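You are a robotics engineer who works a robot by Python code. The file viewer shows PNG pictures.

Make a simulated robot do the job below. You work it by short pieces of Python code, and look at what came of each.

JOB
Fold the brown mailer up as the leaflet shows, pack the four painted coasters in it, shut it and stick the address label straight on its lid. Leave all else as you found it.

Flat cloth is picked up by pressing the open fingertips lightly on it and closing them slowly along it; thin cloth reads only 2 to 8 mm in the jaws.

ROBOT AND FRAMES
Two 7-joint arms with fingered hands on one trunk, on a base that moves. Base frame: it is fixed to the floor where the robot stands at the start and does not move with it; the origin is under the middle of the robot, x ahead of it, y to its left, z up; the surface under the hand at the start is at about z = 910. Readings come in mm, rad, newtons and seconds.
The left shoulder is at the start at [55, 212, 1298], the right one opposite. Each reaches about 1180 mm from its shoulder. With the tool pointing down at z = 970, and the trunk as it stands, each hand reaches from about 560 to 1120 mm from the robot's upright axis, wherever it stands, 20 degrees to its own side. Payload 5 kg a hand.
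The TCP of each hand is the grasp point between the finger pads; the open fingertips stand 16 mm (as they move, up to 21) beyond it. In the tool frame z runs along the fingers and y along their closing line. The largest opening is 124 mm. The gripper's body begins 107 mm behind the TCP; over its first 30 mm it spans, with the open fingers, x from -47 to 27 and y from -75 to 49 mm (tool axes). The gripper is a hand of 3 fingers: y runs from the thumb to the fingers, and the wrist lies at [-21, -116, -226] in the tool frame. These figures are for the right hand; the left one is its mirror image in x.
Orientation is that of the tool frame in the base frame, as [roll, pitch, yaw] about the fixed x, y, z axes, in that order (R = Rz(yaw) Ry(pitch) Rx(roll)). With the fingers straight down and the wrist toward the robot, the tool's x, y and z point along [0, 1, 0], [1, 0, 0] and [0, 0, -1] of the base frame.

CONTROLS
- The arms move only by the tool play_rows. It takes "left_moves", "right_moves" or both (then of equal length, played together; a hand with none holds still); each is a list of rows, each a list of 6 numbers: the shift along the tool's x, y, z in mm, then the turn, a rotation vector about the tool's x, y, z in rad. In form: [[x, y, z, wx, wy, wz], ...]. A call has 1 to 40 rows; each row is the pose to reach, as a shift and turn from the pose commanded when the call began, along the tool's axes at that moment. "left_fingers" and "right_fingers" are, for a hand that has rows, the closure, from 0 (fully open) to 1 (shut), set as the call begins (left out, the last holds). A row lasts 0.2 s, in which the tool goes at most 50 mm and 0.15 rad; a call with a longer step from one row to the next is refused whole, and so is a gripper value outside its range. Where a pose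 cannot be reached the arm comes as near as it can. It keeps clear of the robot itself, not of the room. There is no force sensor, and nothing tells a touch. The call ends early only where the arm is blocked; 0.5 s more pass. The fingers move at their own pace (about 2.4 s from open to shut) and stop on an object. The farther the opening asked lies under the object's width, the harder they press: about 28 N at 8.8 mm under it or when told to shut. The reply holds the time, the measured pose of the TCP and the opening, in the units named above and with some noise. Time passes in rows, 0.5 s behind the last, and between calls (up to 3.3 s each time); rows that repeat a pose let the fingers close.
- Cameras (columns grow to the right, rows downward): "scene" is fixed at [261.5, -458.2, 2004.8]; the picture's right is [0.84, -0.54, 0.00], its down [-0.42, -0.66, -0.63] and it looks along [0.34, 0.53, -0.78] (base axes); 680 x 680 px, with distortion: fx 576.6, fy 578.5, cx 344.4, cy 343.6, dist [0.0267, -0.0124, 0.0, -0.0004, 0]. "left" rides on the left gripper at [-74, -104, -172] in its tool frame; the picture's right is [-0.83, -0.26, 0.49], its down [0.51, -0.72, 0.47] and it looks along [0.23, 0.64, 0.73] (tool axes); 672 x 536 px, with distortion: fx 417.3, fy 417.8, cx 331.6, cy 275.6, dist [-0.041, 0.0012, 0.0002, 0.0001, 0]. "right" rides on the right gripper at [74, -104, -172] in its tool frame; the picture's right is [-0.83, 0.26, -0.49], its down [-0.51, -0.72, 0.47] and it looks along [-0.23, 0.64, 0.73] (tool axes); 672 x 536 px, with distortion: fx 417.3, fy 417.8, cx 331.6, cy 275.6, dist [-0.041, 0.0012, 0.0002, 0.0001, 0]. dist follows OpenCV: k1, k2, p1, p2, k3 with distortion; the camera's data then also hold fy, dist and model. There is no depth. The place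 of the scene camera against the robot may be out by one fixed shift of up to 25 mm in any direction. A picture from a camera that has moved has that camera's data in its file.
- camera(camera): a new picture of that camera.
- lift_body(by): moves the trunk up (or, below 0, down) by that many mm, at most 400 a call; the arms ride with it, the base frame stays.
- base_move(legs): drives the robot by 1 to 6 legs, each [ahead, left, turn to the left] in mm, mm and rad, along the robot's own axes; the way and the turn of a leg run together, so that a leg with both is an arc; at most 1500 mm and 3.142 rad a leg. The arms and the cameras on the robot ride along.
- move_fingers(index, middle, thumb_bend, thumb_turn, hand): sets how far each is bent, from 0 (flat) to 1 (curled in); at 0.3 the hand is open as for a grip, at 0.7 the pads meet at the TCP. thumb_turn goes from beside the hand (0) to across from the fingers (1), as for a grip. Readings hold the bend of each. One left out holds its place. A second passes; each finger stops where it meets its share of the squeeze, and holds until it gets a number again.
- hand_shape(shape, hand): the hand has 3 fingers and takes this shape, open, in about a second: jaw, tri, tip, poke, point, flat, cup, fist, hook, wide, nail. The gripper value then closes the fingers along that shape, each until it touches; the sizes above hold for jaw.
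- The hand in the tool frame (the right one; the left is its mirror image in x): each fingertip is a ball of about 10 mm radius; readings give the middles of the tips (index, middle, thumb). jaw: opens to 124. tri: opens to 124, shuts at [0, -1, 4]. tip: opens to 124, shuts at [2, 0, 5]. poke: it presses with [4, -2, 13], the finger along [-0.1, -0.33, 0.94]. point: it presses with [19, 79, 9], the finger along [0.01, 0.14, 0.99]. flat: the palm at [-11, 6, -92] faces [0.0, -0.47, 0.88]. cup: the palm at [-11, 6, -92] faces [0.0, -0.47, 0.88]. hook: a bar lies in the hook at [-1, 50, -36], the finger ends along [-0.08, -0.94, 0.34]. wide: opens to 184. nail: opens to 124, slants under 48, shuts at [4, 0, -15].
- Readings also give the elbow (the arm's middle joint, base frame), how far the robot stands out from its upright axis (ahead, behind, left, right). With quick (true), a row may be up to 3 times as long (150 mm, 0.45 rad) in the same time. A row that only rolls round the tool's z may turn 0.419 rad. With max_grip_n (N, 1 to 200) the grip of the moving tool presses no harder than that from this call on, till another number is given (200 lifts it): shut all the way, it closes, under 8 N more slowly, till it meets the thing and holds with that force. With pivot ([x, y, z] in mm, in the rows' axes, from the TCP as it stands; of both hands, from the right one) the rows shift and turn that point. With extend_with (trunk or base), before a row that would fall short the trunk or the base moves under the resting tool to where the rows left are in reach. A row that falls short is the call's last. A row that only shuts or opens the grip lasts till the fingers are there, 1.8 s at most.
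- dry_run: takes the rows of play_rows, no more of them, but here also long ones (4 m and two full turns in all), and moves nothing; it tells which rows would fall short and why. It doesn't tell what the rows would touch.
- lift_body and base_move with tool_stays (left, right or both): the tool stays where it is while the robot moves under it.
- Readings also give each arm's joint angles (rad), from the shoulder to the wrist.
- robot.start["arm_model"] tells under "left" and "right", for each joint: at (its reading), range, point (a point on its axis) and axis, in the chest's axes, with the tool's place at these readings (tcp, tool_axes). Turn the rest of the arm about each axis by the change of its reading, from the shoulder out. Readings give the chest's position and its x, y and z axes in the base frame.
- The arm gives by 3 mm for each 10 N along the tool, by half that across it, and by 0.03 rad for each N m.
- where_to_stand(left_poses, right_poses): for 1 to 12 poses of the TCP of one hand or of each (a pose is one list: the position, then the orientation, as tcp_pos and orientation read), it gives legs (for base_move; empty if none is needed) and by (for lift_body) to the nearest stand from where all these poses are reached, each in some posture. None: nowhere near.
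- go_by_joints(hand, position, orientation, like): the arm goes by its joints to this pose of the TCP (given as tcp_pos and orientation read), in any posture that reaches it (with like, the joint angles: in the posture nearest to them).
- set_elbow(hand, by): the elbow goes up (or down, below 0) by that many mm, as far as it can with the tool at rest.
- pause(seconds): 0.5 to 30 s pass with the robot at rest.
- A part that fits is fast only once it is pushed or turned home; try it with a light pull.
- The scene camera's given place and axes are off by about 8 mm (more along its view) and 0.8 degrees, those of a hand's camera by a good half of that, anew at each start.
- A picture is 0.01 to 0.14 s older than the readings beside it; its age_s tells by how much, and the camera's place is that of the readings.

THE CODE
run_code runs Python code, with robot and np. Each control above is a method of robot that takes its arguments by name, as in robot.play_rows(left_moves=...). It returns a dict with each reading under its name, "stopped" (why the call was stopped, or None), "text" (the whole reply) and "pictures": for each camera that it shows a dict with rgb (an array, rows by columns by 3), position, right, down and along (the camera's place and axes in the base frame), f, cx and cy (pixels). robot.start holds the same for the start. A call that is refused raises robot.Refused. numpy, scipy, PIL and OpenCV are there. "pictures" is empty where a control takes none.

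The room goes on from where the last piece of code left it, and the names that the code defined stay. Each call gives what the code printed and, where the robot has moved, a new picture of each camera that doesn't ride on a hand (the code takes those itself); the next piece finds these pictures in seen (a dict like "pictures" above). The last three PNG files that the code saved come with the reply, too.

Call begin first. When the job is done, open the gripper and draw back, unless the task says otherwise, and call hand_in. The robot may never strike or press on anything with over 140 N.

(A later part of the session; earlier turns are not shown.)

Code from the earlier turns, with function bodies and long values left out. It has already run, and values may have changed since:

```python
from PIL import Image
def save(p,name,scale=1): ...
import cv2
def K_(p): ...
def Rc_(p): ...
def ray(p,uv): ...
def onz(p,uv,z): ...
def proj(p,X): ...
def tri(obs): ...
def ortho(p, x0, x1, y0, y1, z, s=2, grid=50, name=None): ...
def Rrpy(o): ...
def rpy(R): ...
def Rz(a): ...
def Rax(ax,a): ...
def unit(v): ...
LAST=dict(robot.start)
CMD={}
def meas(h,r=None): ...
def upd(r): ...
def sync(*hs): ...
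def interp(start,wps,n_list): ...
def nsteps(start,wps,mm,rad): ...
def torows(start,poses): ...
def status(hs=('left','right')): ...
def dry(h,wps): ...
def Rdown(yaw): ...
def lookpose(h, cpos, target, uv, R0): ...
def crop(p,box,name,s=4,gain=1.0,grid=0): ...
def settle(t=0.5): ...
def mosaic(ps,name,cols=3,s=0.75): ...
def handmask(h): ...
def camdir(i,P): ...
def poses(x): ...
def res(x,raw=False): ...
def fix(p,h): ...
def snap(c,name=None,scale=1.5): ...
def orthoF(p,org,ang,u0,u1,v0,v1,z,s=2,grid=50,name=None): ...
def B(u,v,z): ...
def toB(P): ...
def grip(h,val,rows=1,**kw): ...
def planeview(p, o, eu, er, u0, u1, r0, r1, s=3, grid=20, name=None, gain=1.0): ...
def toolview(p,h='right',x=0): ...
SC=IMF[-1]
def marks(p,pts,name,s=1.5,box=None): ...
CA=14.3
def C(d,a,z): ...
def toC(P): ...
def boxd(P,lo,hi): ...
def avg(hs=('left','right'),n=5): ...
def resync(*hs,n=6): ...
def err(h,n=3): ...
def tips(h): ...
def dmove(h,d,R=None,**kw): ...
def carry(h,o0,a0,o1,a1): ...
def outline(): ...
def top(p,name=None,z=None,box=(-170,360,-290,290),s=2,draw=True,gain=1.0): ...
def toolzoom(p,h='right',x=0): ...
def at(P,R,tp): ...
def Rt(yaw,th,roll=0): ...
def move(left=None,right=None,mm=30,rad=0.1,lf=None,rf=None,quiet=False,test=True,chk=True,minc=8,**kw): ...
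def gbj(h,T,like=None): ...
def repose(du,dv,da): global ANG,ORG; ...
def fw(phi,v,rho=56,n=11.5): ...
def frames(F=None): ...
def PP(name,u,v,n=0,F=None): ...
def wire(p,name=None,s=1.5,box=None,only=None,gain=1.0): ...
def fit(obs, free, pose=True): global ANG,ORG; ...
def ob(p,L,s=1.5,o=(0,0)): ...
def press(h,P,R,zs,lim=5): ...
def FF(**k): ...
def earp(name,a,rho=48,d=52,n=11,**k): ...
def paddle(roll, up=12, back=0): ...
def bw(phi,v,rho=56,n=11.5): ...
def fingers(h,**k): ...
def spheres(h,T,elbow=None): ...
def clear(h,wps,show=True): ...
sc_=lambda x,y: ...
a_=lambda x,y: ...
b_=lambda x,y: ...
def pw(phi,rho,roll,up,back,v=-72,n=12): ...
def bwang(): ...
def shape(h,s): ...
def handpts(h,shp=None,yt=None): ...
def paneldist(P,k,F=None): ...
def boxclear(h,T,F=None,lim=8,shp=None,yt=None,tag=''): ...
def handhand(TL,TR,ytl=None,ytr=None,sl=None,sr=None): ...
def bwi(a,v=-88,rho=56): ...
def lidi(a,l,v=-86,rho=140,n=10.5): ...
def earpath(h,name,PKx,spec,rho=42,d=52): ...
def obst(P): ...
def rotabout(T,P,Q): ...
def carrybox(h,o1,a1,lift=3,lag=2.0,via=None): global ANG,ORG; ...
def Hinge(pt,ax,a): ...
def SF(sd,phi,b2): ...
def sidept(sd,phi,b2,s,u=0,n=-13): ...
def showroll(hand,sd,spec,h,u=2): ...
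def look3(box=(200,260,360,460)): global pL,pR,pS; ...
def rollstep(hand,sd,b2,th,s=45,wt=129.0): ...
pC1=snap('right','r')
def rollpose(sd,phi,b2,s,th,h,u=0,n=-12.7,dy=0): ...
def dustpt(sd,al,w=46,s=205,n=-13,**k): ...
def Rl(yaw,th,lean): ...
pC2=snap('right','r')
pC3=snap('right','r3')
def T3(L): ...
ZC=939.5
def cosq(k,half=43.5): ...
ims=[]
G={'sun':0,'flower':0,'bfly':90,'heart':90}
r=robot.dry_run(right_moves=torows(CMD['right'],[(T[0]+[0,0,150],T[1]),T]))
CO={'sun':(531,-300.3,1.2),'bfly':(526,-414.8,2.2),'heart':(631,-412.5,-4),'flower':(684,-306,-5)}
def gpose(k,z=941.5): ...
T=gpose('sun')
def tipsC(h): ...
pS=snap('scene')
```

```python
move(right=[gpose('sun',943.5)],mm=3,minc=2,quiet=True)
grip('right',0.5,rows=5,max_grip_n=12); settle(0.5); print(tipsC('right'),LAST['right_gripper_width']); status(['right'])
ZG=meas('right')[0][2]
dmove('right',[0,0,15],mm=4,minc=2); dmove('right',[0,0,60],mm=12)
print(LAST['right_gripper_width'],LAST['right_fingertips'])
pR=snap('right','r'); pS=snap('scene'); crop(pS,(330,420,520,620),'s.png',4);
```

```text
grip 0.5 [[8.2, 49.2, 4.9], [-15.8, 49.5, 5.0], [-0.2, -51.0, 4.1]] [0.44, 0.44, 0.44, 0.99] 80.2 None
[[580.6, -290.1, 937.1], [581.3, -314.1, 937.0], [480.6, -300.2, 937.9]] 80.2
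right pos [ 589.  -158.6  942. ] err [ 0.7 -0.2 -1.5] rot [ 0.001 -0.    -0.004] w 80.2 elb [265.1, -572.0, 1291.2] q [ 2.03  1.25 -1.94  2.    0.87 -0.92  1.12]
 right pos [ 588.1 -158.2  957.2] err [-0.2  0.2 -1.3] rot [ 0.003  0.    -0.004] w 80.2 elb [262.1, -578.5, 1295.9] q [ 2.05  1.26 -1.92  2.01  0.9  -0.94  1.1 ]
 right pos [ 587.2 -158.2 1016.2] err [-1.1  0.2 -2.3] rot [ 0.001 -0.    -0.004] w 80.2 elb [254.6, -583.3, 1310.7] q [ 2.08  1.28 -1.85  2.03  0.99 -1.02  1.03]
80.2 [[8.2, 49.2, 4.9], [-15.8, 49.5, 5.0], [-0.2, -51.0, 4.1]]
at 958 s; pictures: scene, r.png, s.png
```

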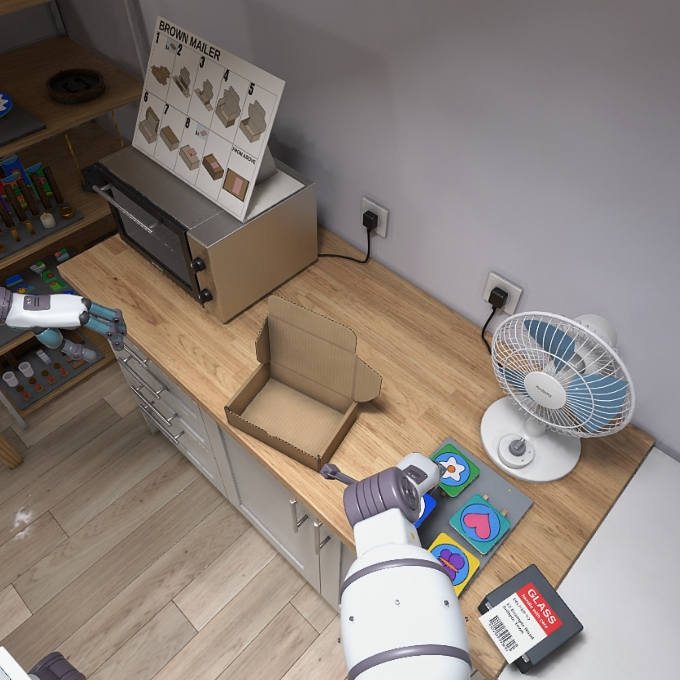

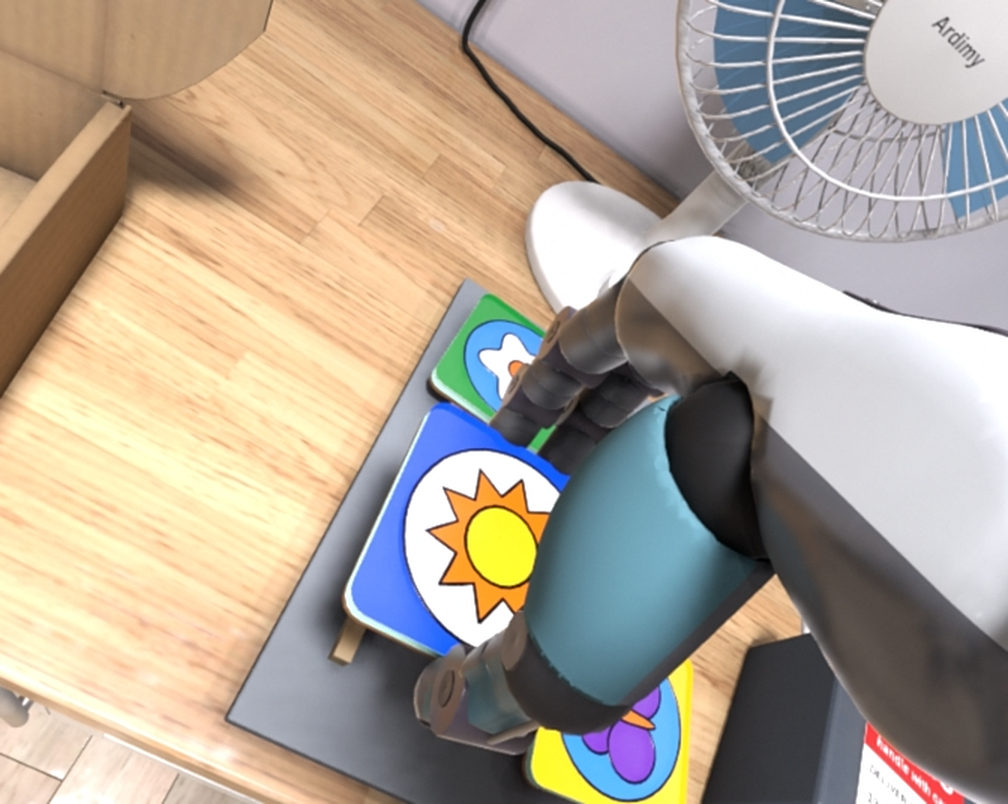

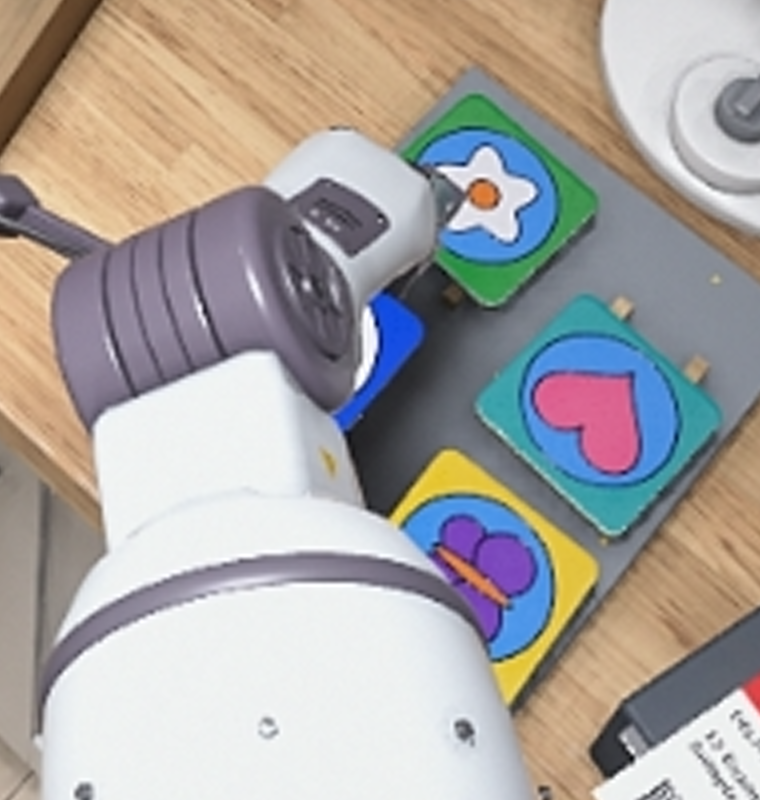

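```python
PLACE=(5,-5,87)
def ppose(z): return (B(PLACE[0],PLACE[1],z),Rt(PLACE[2],0))
WT=[(C(520,-260,1045),Rdown(CA+25)),(B(-20,-150,1045),Rt(60,0)),(B(-5,-40,1040),Rt(82,0)),ppose(1025)]
for T in WT: boxclear('right',T,yt=50,lim=12)
move(right=WT,mm=15,rad=0.06)
move(right=[ppose(960)],mm=8)
print(LAST['right_gripper_width'])
look3((180,270,400,490))
```

```text
[]
 []
 []
 []
 right pos [ 534.8  152.1 1022.5] err [ 0.9  1.2 -2.5] rot [-0.003  0.002 -0.002] w 80.1 elb [401.8, -336.7, 1291.5] q [ 1.95  0.67 -1.67  1.5   2.1  -1.06 -0.98]
 right pos [535.2 149.5 959.2] err [ 1.3 -1.4 -0.8] rot [-0.002  0.    -0.002] w 80.1 elb [401.8, -330.7, 1265.4] q [ 1.88  0.66 -1.7   1.49  2.08 -1.   -1.02]
80.1
at 969 s; pictures: scene, l.png, r.png, s.png
```

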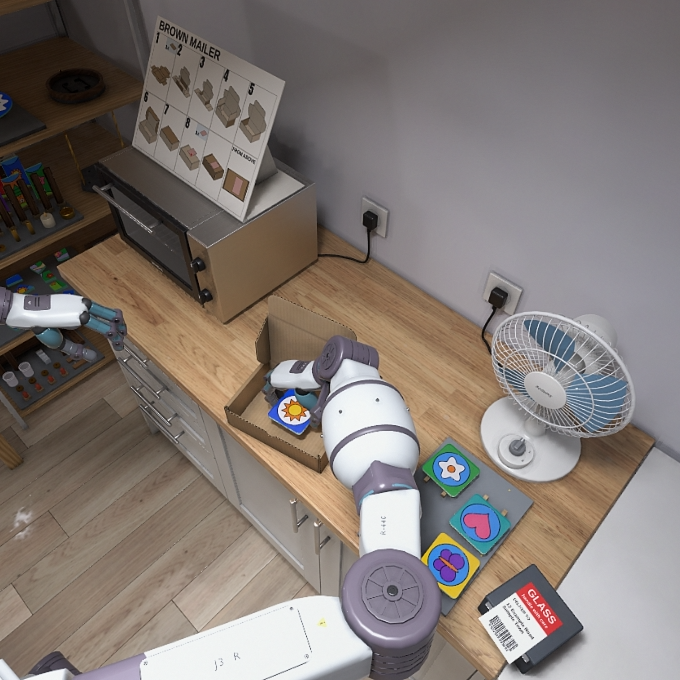

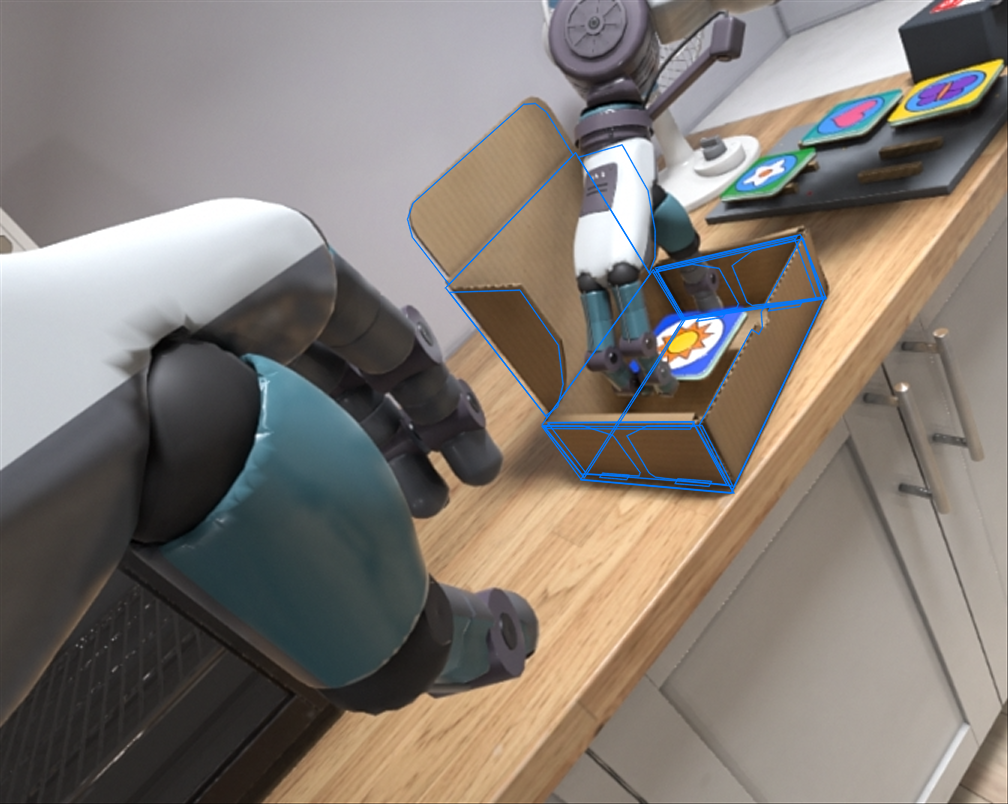

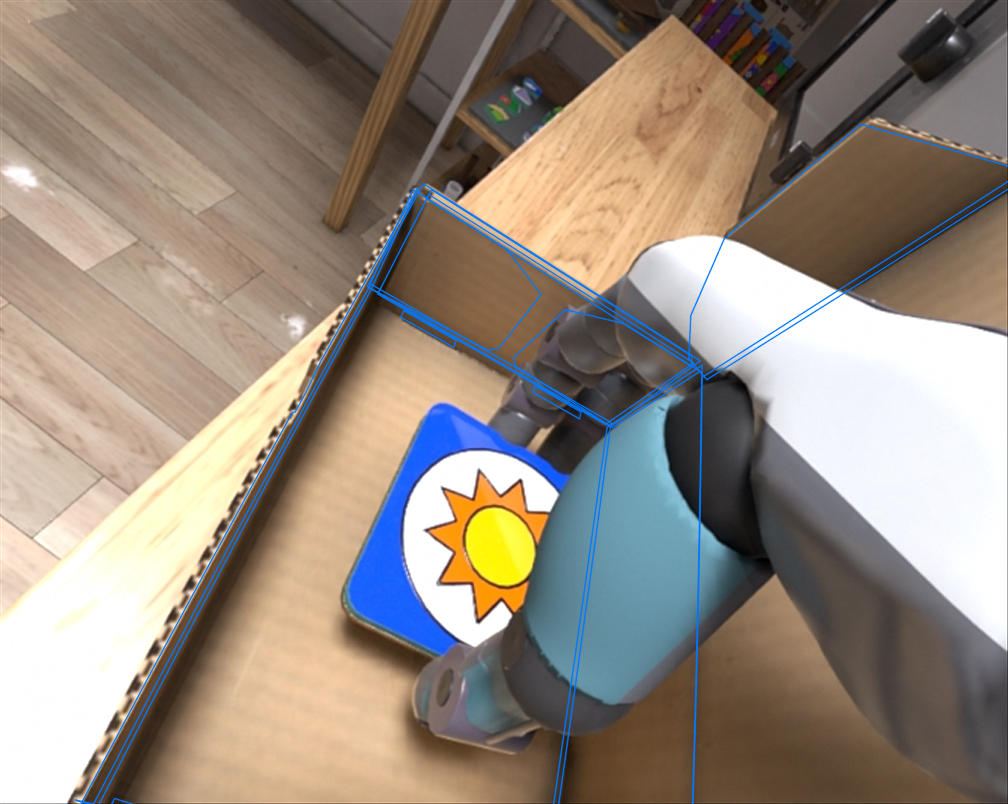

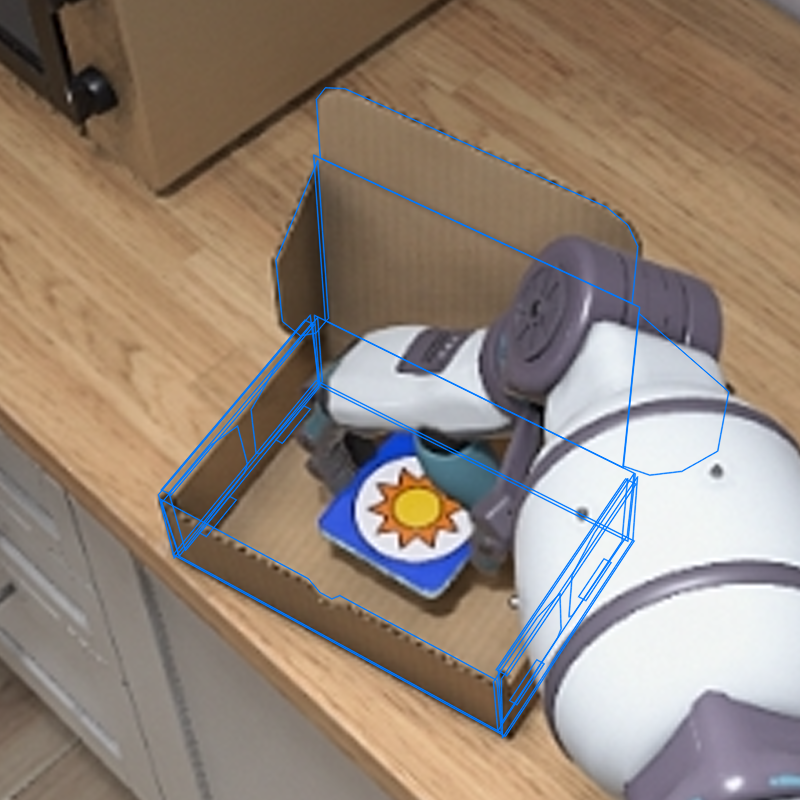

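```python
move(right=[ppose(934)],mm=5,chk=False)
press('right',ppose(0)[0],ppose(0)[1],[931,929,928,927],lim=0.3)
grip('right',0.31,rows=4); pR=snap('right','r0')
grip('right',0.2,rows=3)
move(right=[ppose(945),ppose(1030)],mm=10,chk=False)
pR=snap('right'); wire(pR,'r.png'); pS=snap('scene'); wire(pS,'s.png',4,(180,270,400,490))
```

```text
right pos [535.1 149.9 933.2] err [ 1.2 -1.  -0.8] rot [-0.003  0.002 -0.002] w 80.1 elb [403.9, -332.2, 1243.8] q [ 1.84  0.66 -1.69  1.47  2.06 -0.98 -1.04]
931 [ 1.2 -0.5 -1.2] [-0.003  0.002 -0.002] [[8.2, 49.2, 4.9], [-14.6, 49.6, 4.4], [0.1, -51.9, 4.5]]
929 [-0.6  0.9 -0.5] [ 0.003  0.004 -0.004] [[8.2, 49.2, 4.9], [-14.9, 49.2, 3.7], [1.0, -52.3, 4.1]]
928 [-0.6  1.   0.4] [ 0.003  0.004 -0.004] [[8.2, 49.2, 4.9], [-14.9, 49.2, 3.7], [1.0, -52.3, 4.1]]
grip 0.31 [[7.6, 52.6, 5.6], [-14.5, 50.7, 5.5], [1.0, -53.5, 2.6]] [0.42, 0.43, 0.43, 0.99] 84.4 None
grip 0.2 [[8.6, 59.4, 5.0], [-15.8, 61.7, 4.7], [0.6, -61.2, 2.8]] [0.38, 0.36, 0.39, 0.98] 99.2 None
 right pos [ 534.6  150.9 1029.6] err [ 0.7  0.  -0.4] rot [-0.005  0.001 -0.003] w 97.8 elb [401.7, -337.8, 1294.6] q [ 1.95  0.68 -1.66  1.51  2.1  -1.07 -0.97]
at 980 s; pictures: scene, r0.png, r.png, s.png
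```

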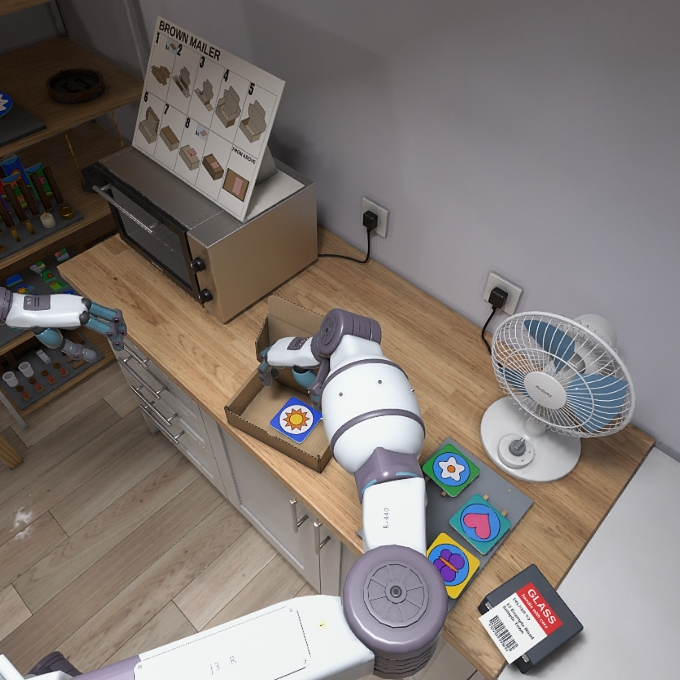

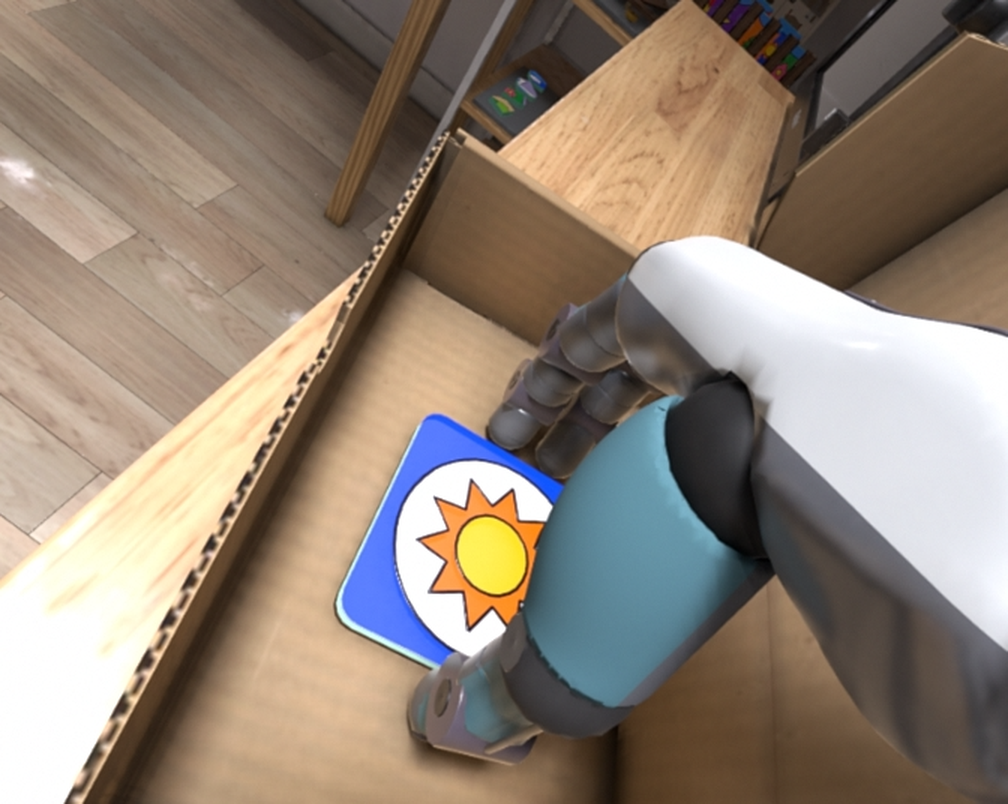

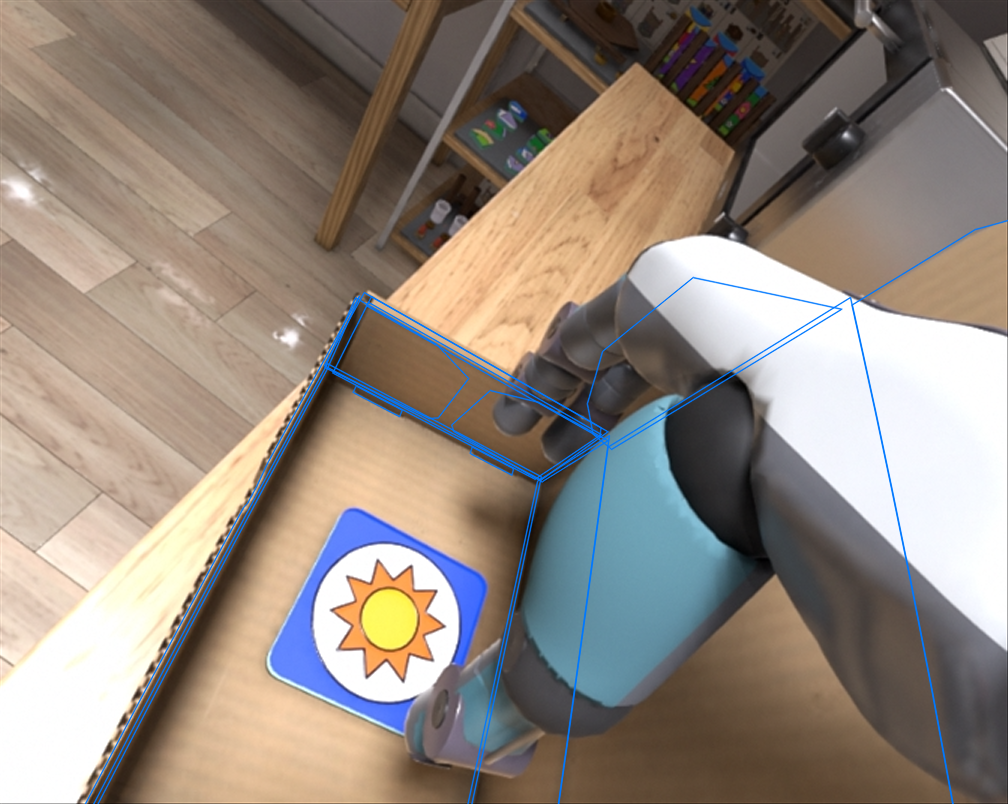

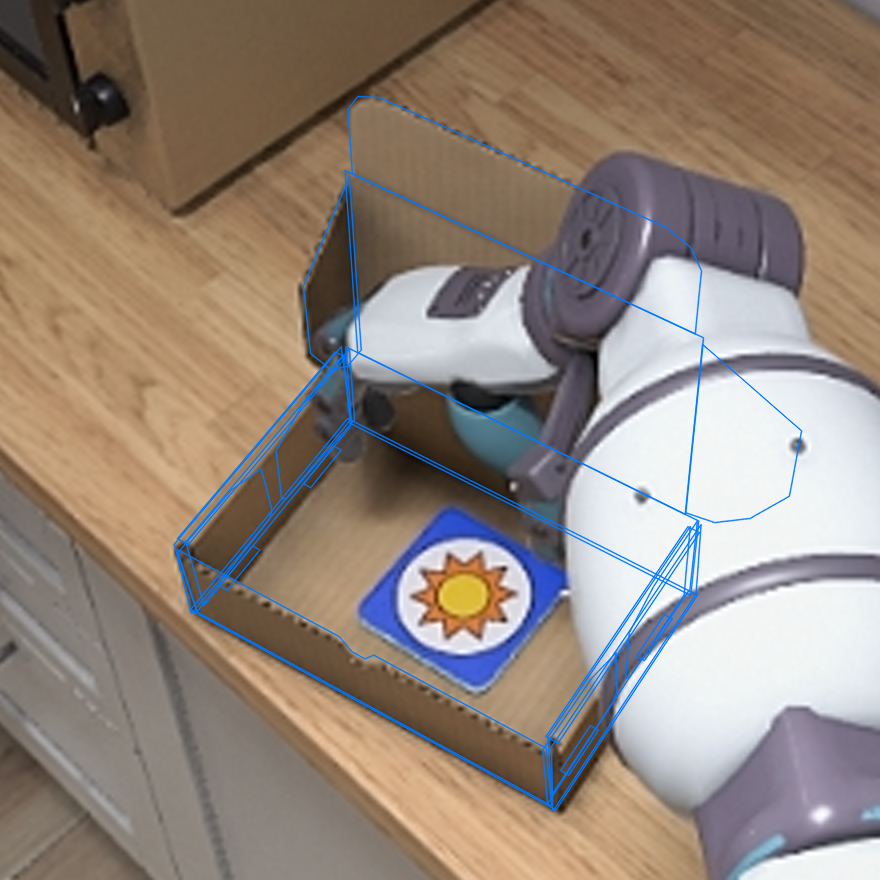

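```python
X,r=tri([(pR,np.array([390,618])/1.5),(pS,np.array([463,596])/4+[180,270])]); print(toB(X),r)
def pick(k,via):
    T=gpose(k,943.5)
    move(right=via+[(T[0]+[0,0,65],T[1])],mm=25,rf=0.17)
    move(right=[(T[0]+[0,0,18],T[1])],mm=10)
    e=err('right',3)[0]; print('err',e)
    T2=(gpose(k,942)[0]-e,T[1])
    move(right=[T2],mm=5,minc=2,quiet=True); print(tipsC('right'))
def grab():
    grip('right',0.5,rows=5,max_grip_n=12); settle(0.5); print(tipsC('right'),LAST['right_gripper_width'])
    global ZG; ZG=meas('right')[0][2]
    dmove('right',[0,0,15],mm=4,minc=2,quiet=True); dmove('right',[0,0,50],mm=12)
    print(ZG,LAST['right_gripper_width'],LAST['right_fingertips'])
pick('flower',WT[2::-1]+[(C(620,-290,1030),Rdown(CA))])
pR=snap('right','r'); pS=snap('scene'); crop(pS,(330,380,560,620),'s.png',3.5); pL=snap('left'); crop(pL,(440,0,672,180),'l.png',4)
```

```text
[ 11.15   -3.114 907.034] [np.float64(0.9578661706192376), np.float64(0.957866170619212)]
 right pos [ 739.2 -124.6 1005.3] err [ 1.1  1.5 -3.2] rot [-0.002 -0.001 -0.   ] w 101.7 elb [339.2, -484.9, 1322.1] q [ 2.07  1.01 -1.89  1.59  1.09 -0.93  0.99]
 right pos [ 738.3 -125.8  958.1] err [ 0.2  0.3 -3.4] rot [-0.002 -0.003 -0.   ] w 101.7 elb [341.3, -480.2, 1308.5] q [ 2.02  1.   -1.92  1.57  1.04 -0.87  1.04]
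err [ 0.154  0.425 -3.5  ]
[[745.1, -301.0, 939.4], [742.3, -325.9, 939.7], [620.6, -299.5, 940.2]]
at 991 s; pictures: scene, r.png, s.png, l.png
```

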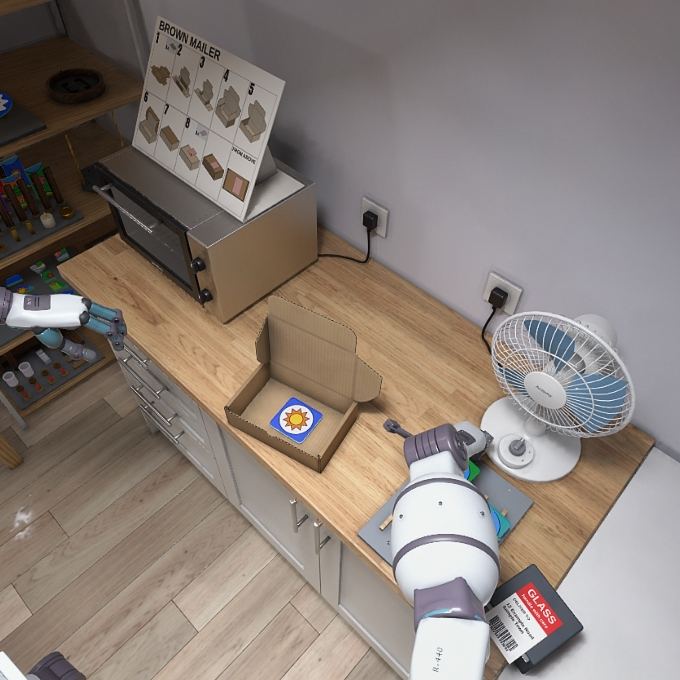

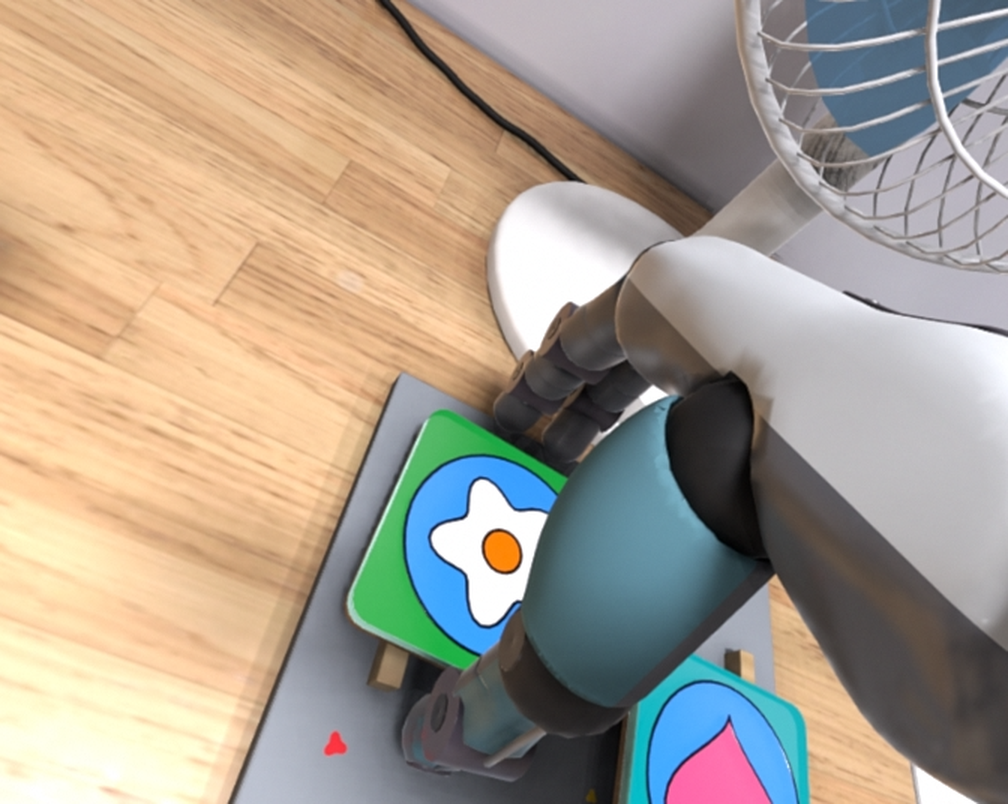

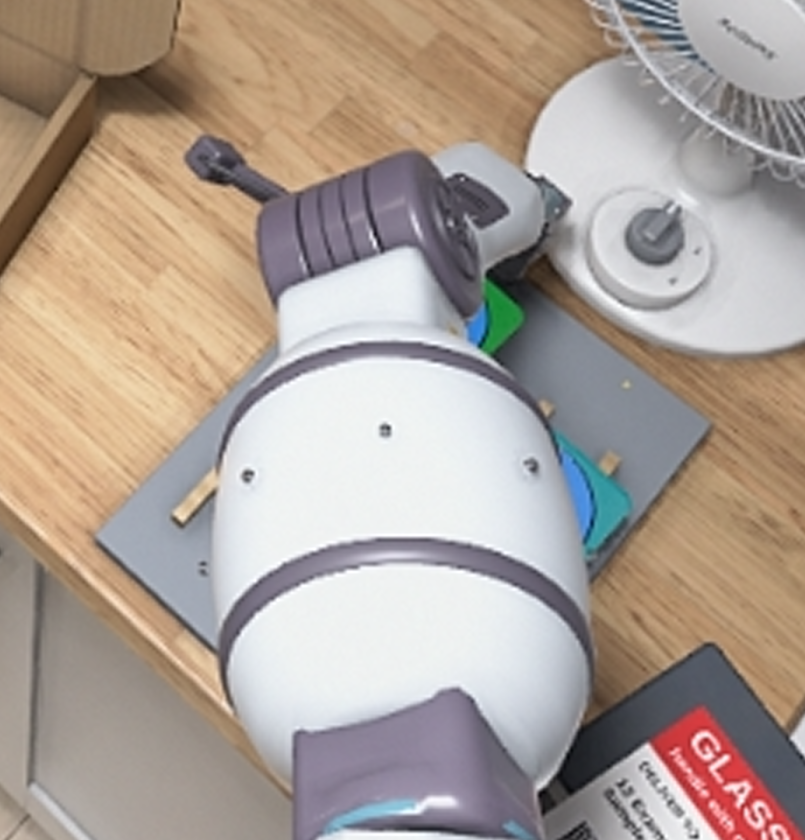

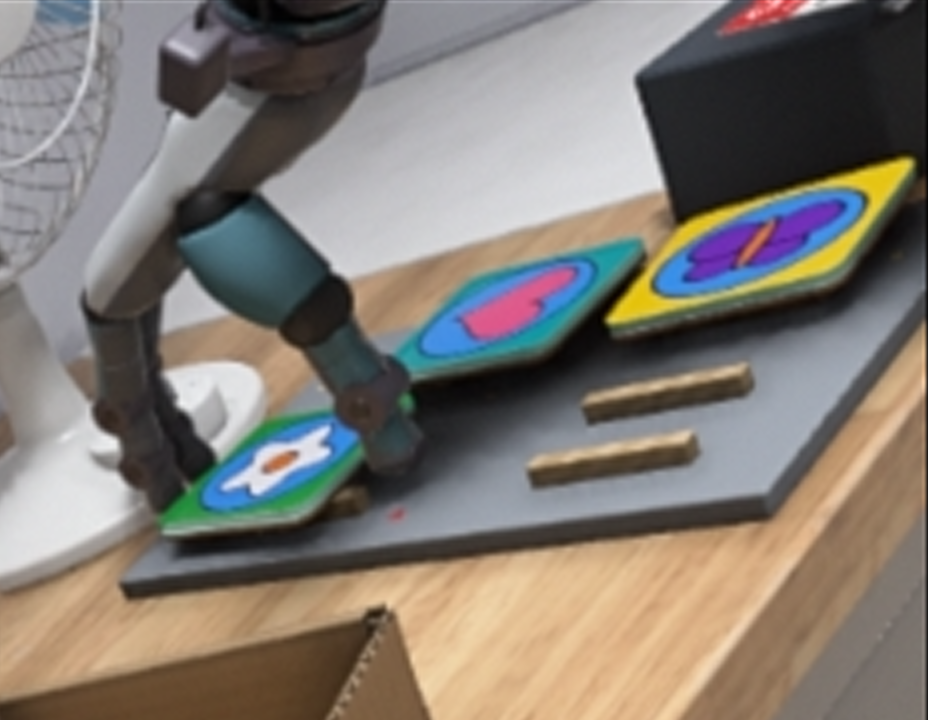

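```python
dmove('right',[0,0,-3],mm=2,minc=2,quiet=True); print(tipsC('right'))
grab()
move(right=[(C(600,-280,1035),Rdown(CA+10))]+WT,mm=15,rad=0.06)
move(right=[ppose(950)],mm=8)
pR=snap('right','r'); pS=snap('scene'); crop(pS,(180,270,560,620),'s.png',2.5);
```

```text
[[745.1, -300.5, 936.2], [742.3, -325.4, 936.5], [620.7, -299.0, 937.0]]
grip 0.5 [[8.4, 49.7, 4.9], [-15.8, 51.9, 4.9], [0.6, -50.9, 2.5]] [0.44, 0.44, 0.45, 0.99] 79.5 None
[[733.9, -300.2, 936.1], [734.0, -324.5, 936.2], [633.0, -299.2, 938.3]] 79.5
 right pos [ 737.8 -126.4 1006.4] err [-0.2  0.1 -1.1] rot [ 0.    -0.003 -0.   ] w 79.7 elb [334.5, -487.1, 1320.5] q [ 2.07  1.01 -1.88  1.59  1.09 -0.93  0.98]
940.9 79.7 [[8.4, 49.7, 4.9], [-16.0, 49.6, 4.8], [0.0, -51.4, 3.5]]
 right pos [ 533.7  149.4 1023. ] err [-0.2 -1.5 -2. ] rot [-0.004  0.003 -0.003] w 79.7 elb [400.9, -340.6, 1297.8] q [ 1.97  0.68 -1.69  1.52  2.11 -1.05 -0.98]
 right pos [534.2 151.7 949.6] err [ 0.3  0.8 -0.4] rot [-0.004  0.003 -0.003] w 79.3 elb [403.6, -329.8, 1258.0] q [ 1.87  0.66 -1.71  1.48  2.08 -0.99 -1.03]
at 1007 s; pictures: scene, r.png, s.png
```

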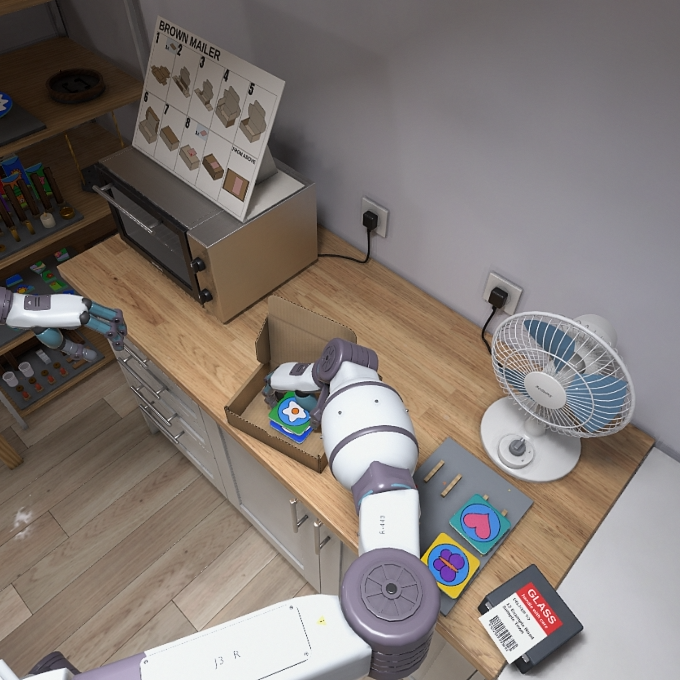

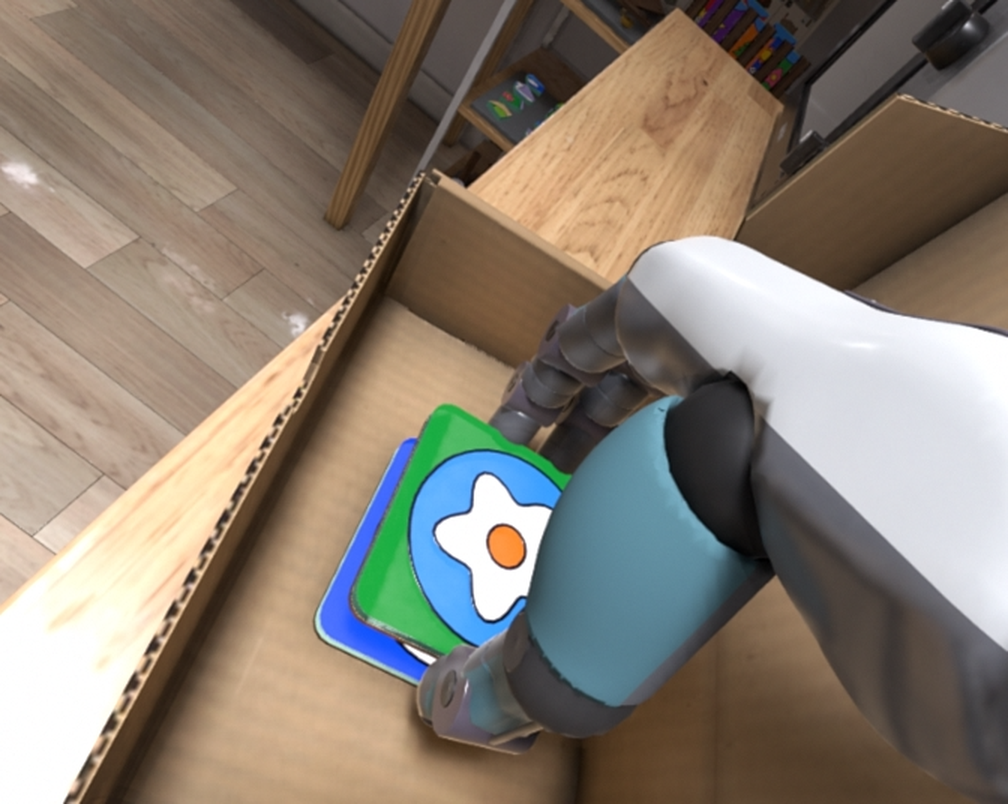

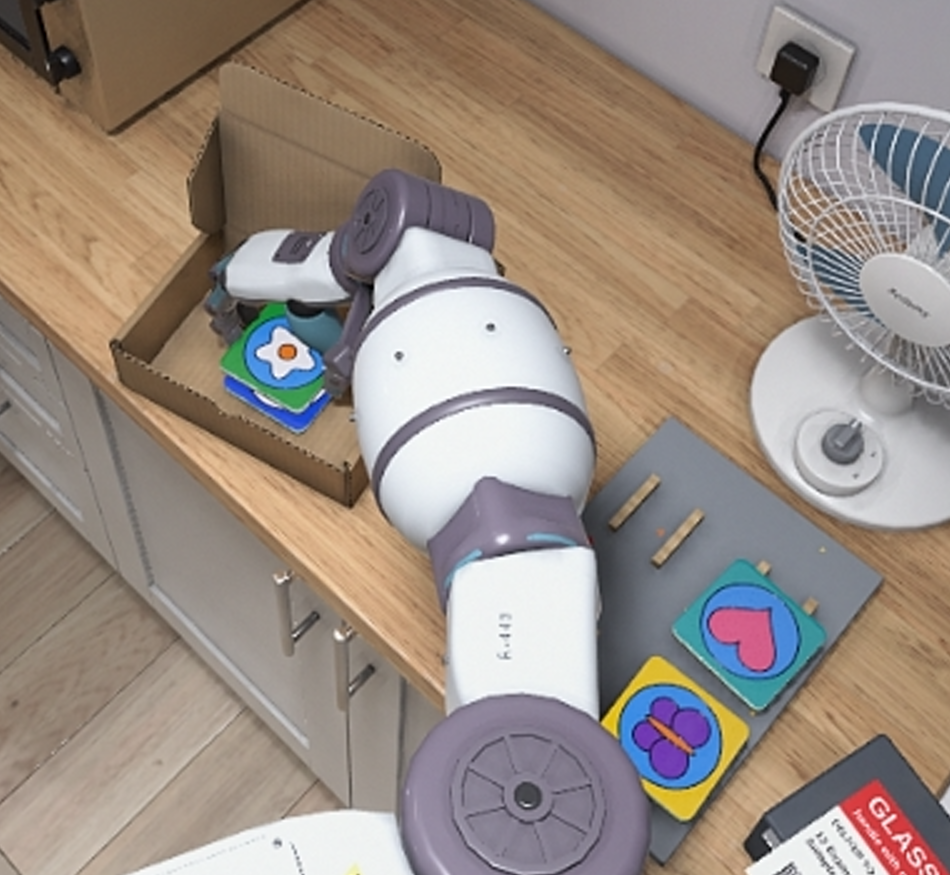

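```python
def place(zexp):
    move(right=[ppose(zexp+6)],mm=4,chk=False,quiet=True)
    e0=err('right',3)[0][2]; print('bias',e0)
    for z in np.arange(zexp+4,zexp-4.1,-1.5):
        move(right=[ppose(z)],mm=3,chk=False,quiet=True,test=False)
        e,er,t=err('right',2); print(z,e.round(1),t[0].round(1),t[2].round(1))
        if e[2]-e0>1.4: break
    p=snap('right','r0')
    grip('right',0.31,rows=3); grip('right',0.2,rows=3)
    move(right=[ppose(zexp+18),ppose(1030)],mm=10,chk=False)
place(932)
pR=snap('right','r'); pS=snap('scene'); wire(pS,'s.png',4,(180,270,400,490))
```

```text
bias -1.9999999999998863
936.0 [-0.6 -0.1 -2.4] [ 8.4 49.7  4.9] [  0.6 -51.    3.1]
934.5 [ 0.2  0.  -0.1] [ 8.4 49.7  4.9] [  0.  -51.3   3.7]
grip 0.31 [[8.8, 52.9, 4.8], [-15.9, 52.9, 5.4], [-0.5, -54.1, 3.3]] [0.42, 0.42, 0.43, 0.99] 85.5 None
grip 0.2 [[8.6, 58.4, 5.0], [-15.2, 58.7, 4.5], [-0.7, -60.2, 3.0]] [0.38, 0.38, 0.39, 0.99] 97.8 None
 right pos [ 533.5  151.2 1028.8] err [-0.4  0.3 -1.2] rot [-0.003  0.001 -0.003] w 97.8 elb [404.6, -339.9, 1298.6] q [ 1.96  0.68 -1.68  1.51  2.11 -1.06 -0.97]
at 1018 s; pictures: scene, r0.png, r.png, s.png
```

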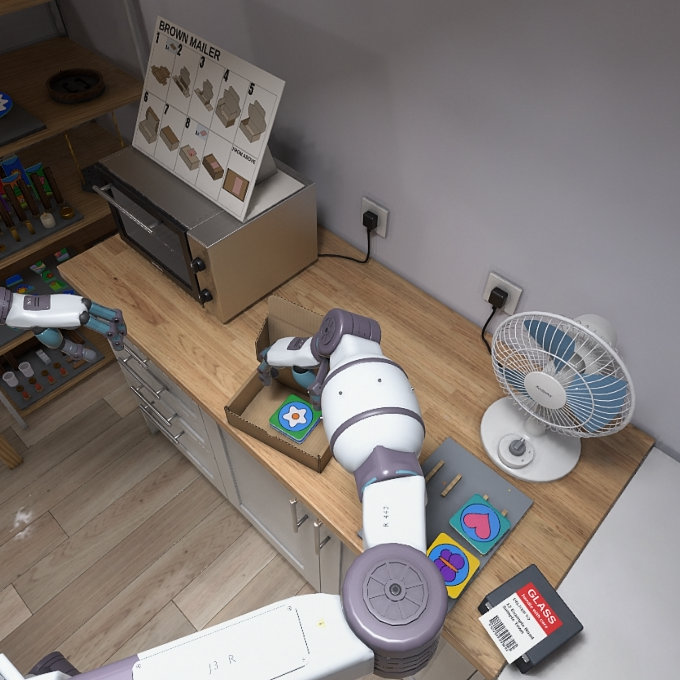

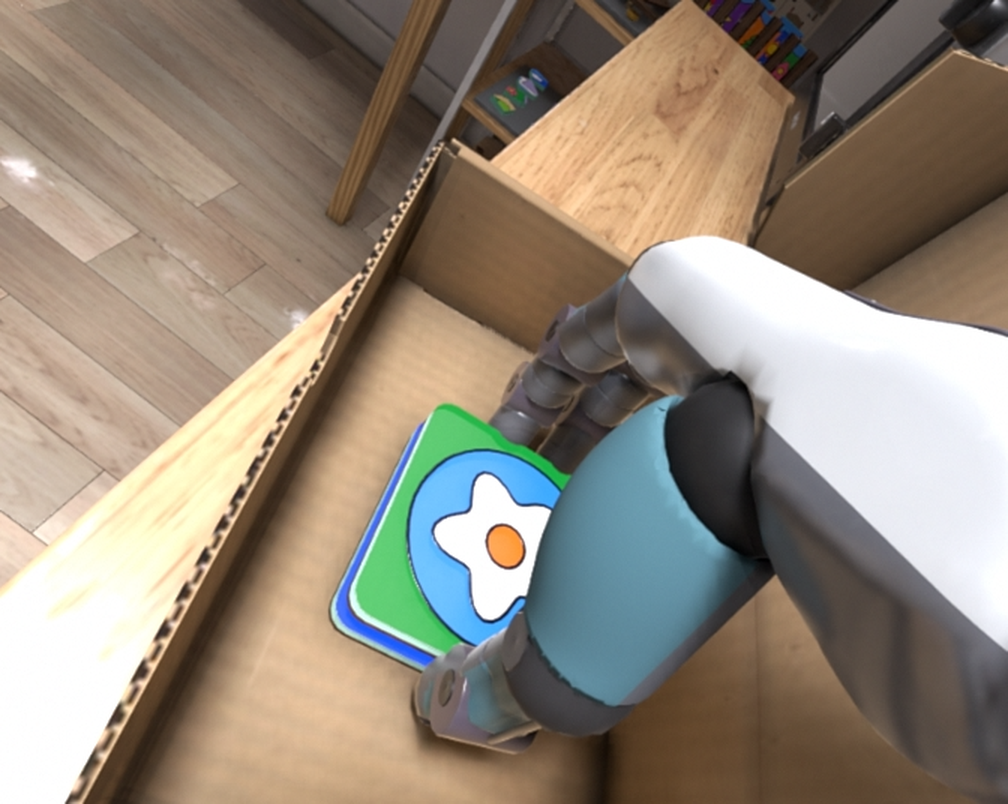

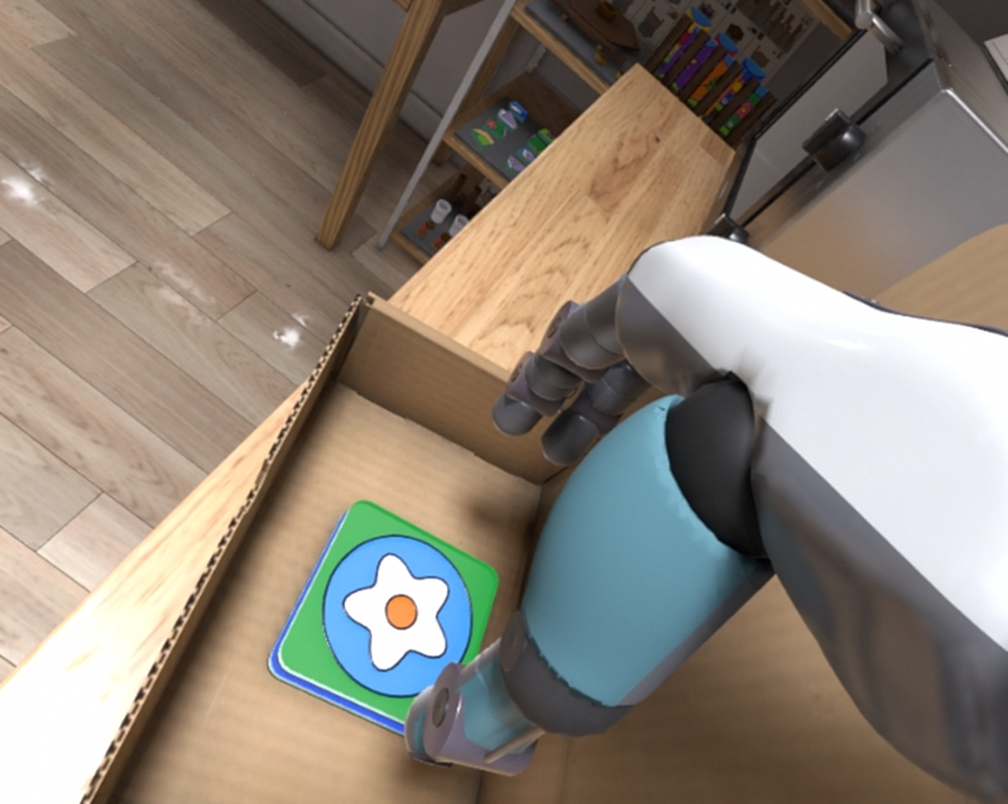

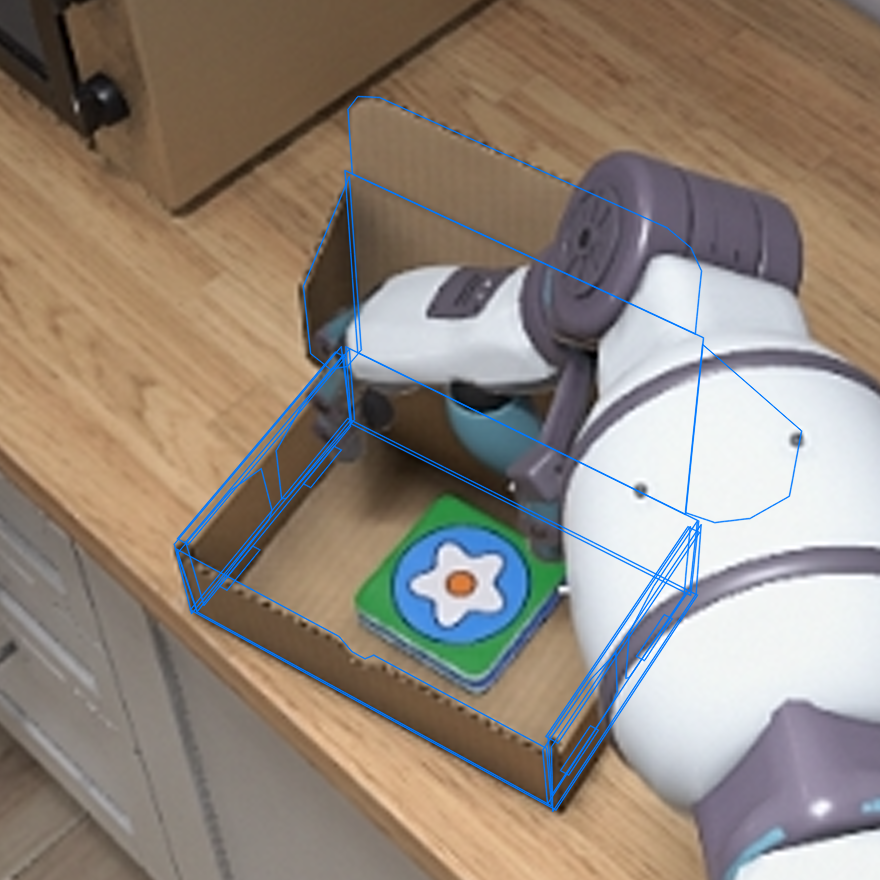

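```python
G['bfly']=0
pick('heart',WT[2:0:-1]+[(C(560,-300,1070),Rdown(CA+70)),(C(625,-400,1060),Rdown(CA+84))])
pR=snap('right','r'); pS=snap('scene'); crop(pS,(330,380,600,660),'s.png',3); pL=snap('left'); crop(pL,(440,0,672,180),'l.png',4)
```

```text
right pos [ 711.3 -243.9 1005.4] err [-0.6  0.2 -3.1] rot [ 0.003  0.003 -0.002] w 101.3 elb [333.5, -491.1, 1282.1] q [ 1.93  1.02 -1.67  1.07  2.27 -1.35 -1.47]
CLEARANCE right {'oven': (676, 13), 'leaf': (691, 5), 'fan': (76, 0), 'counter': (119, 6), 'mat': (86, 6), 'wall': (330, 0), 'disp': (6, 15), 'other': 667}
Traceback (most recent call last):
  File "code154", line 2, in <module>
    pick('heart',WT[2:0:-1]+[(C(560,-300,1070),Rdown(CA+70)),(C(625,-400,1060),Rdown(CA+84))])
    ~~~~^^^^^^^^^^^^^^^^^^^^^^^^^^^^^^^^^^^^^^^^^^^^^^^^^^^^^^^^^^^^^^^^^^^^^^^^^^^^^^^^^^^^^^
  File "code151", line 5, in pick
    move(right=[(T[0]+[0,0,18],T[1])],mm=10)
    ~~~~^^^^^^^^^^^^^^^^^^^^^^^^^^^^^^^^^^^^
  File "code27", line 8, in move
    if bad: print('CLEARANCE',h,c); raise RuntimeError('clearance')
                                    ^^^^^^^^^^^^^^^^^^^^^^^^^^^^^^^
RuntimeError: clearance
at 1023 s; pictures: scene
```

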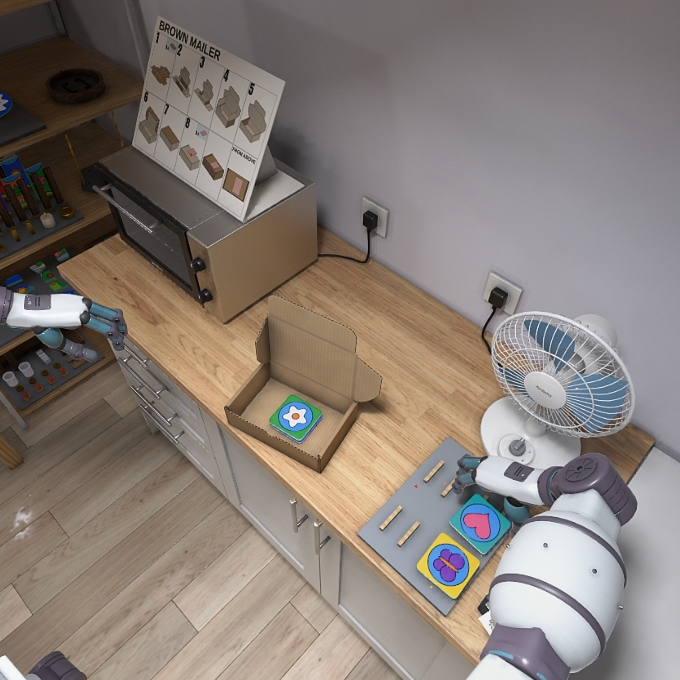

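```python
pD1=snap('right','r'); pL=snap('left'); crop(pL,(440,0,672,180),'l.png',4)
orthoF(SC,np.zeros(3),CA,430,760,-700,-380,985,2.5,50,'a.png'); print(tipsC('right'))
```

```text
[[624.2, -350.1, 1000.1], [649.6, -352.5, 1000.5], [624.4, -473.7, 1002.3]]
at 1023 s; pictures: r.png, l.png, a.png
```

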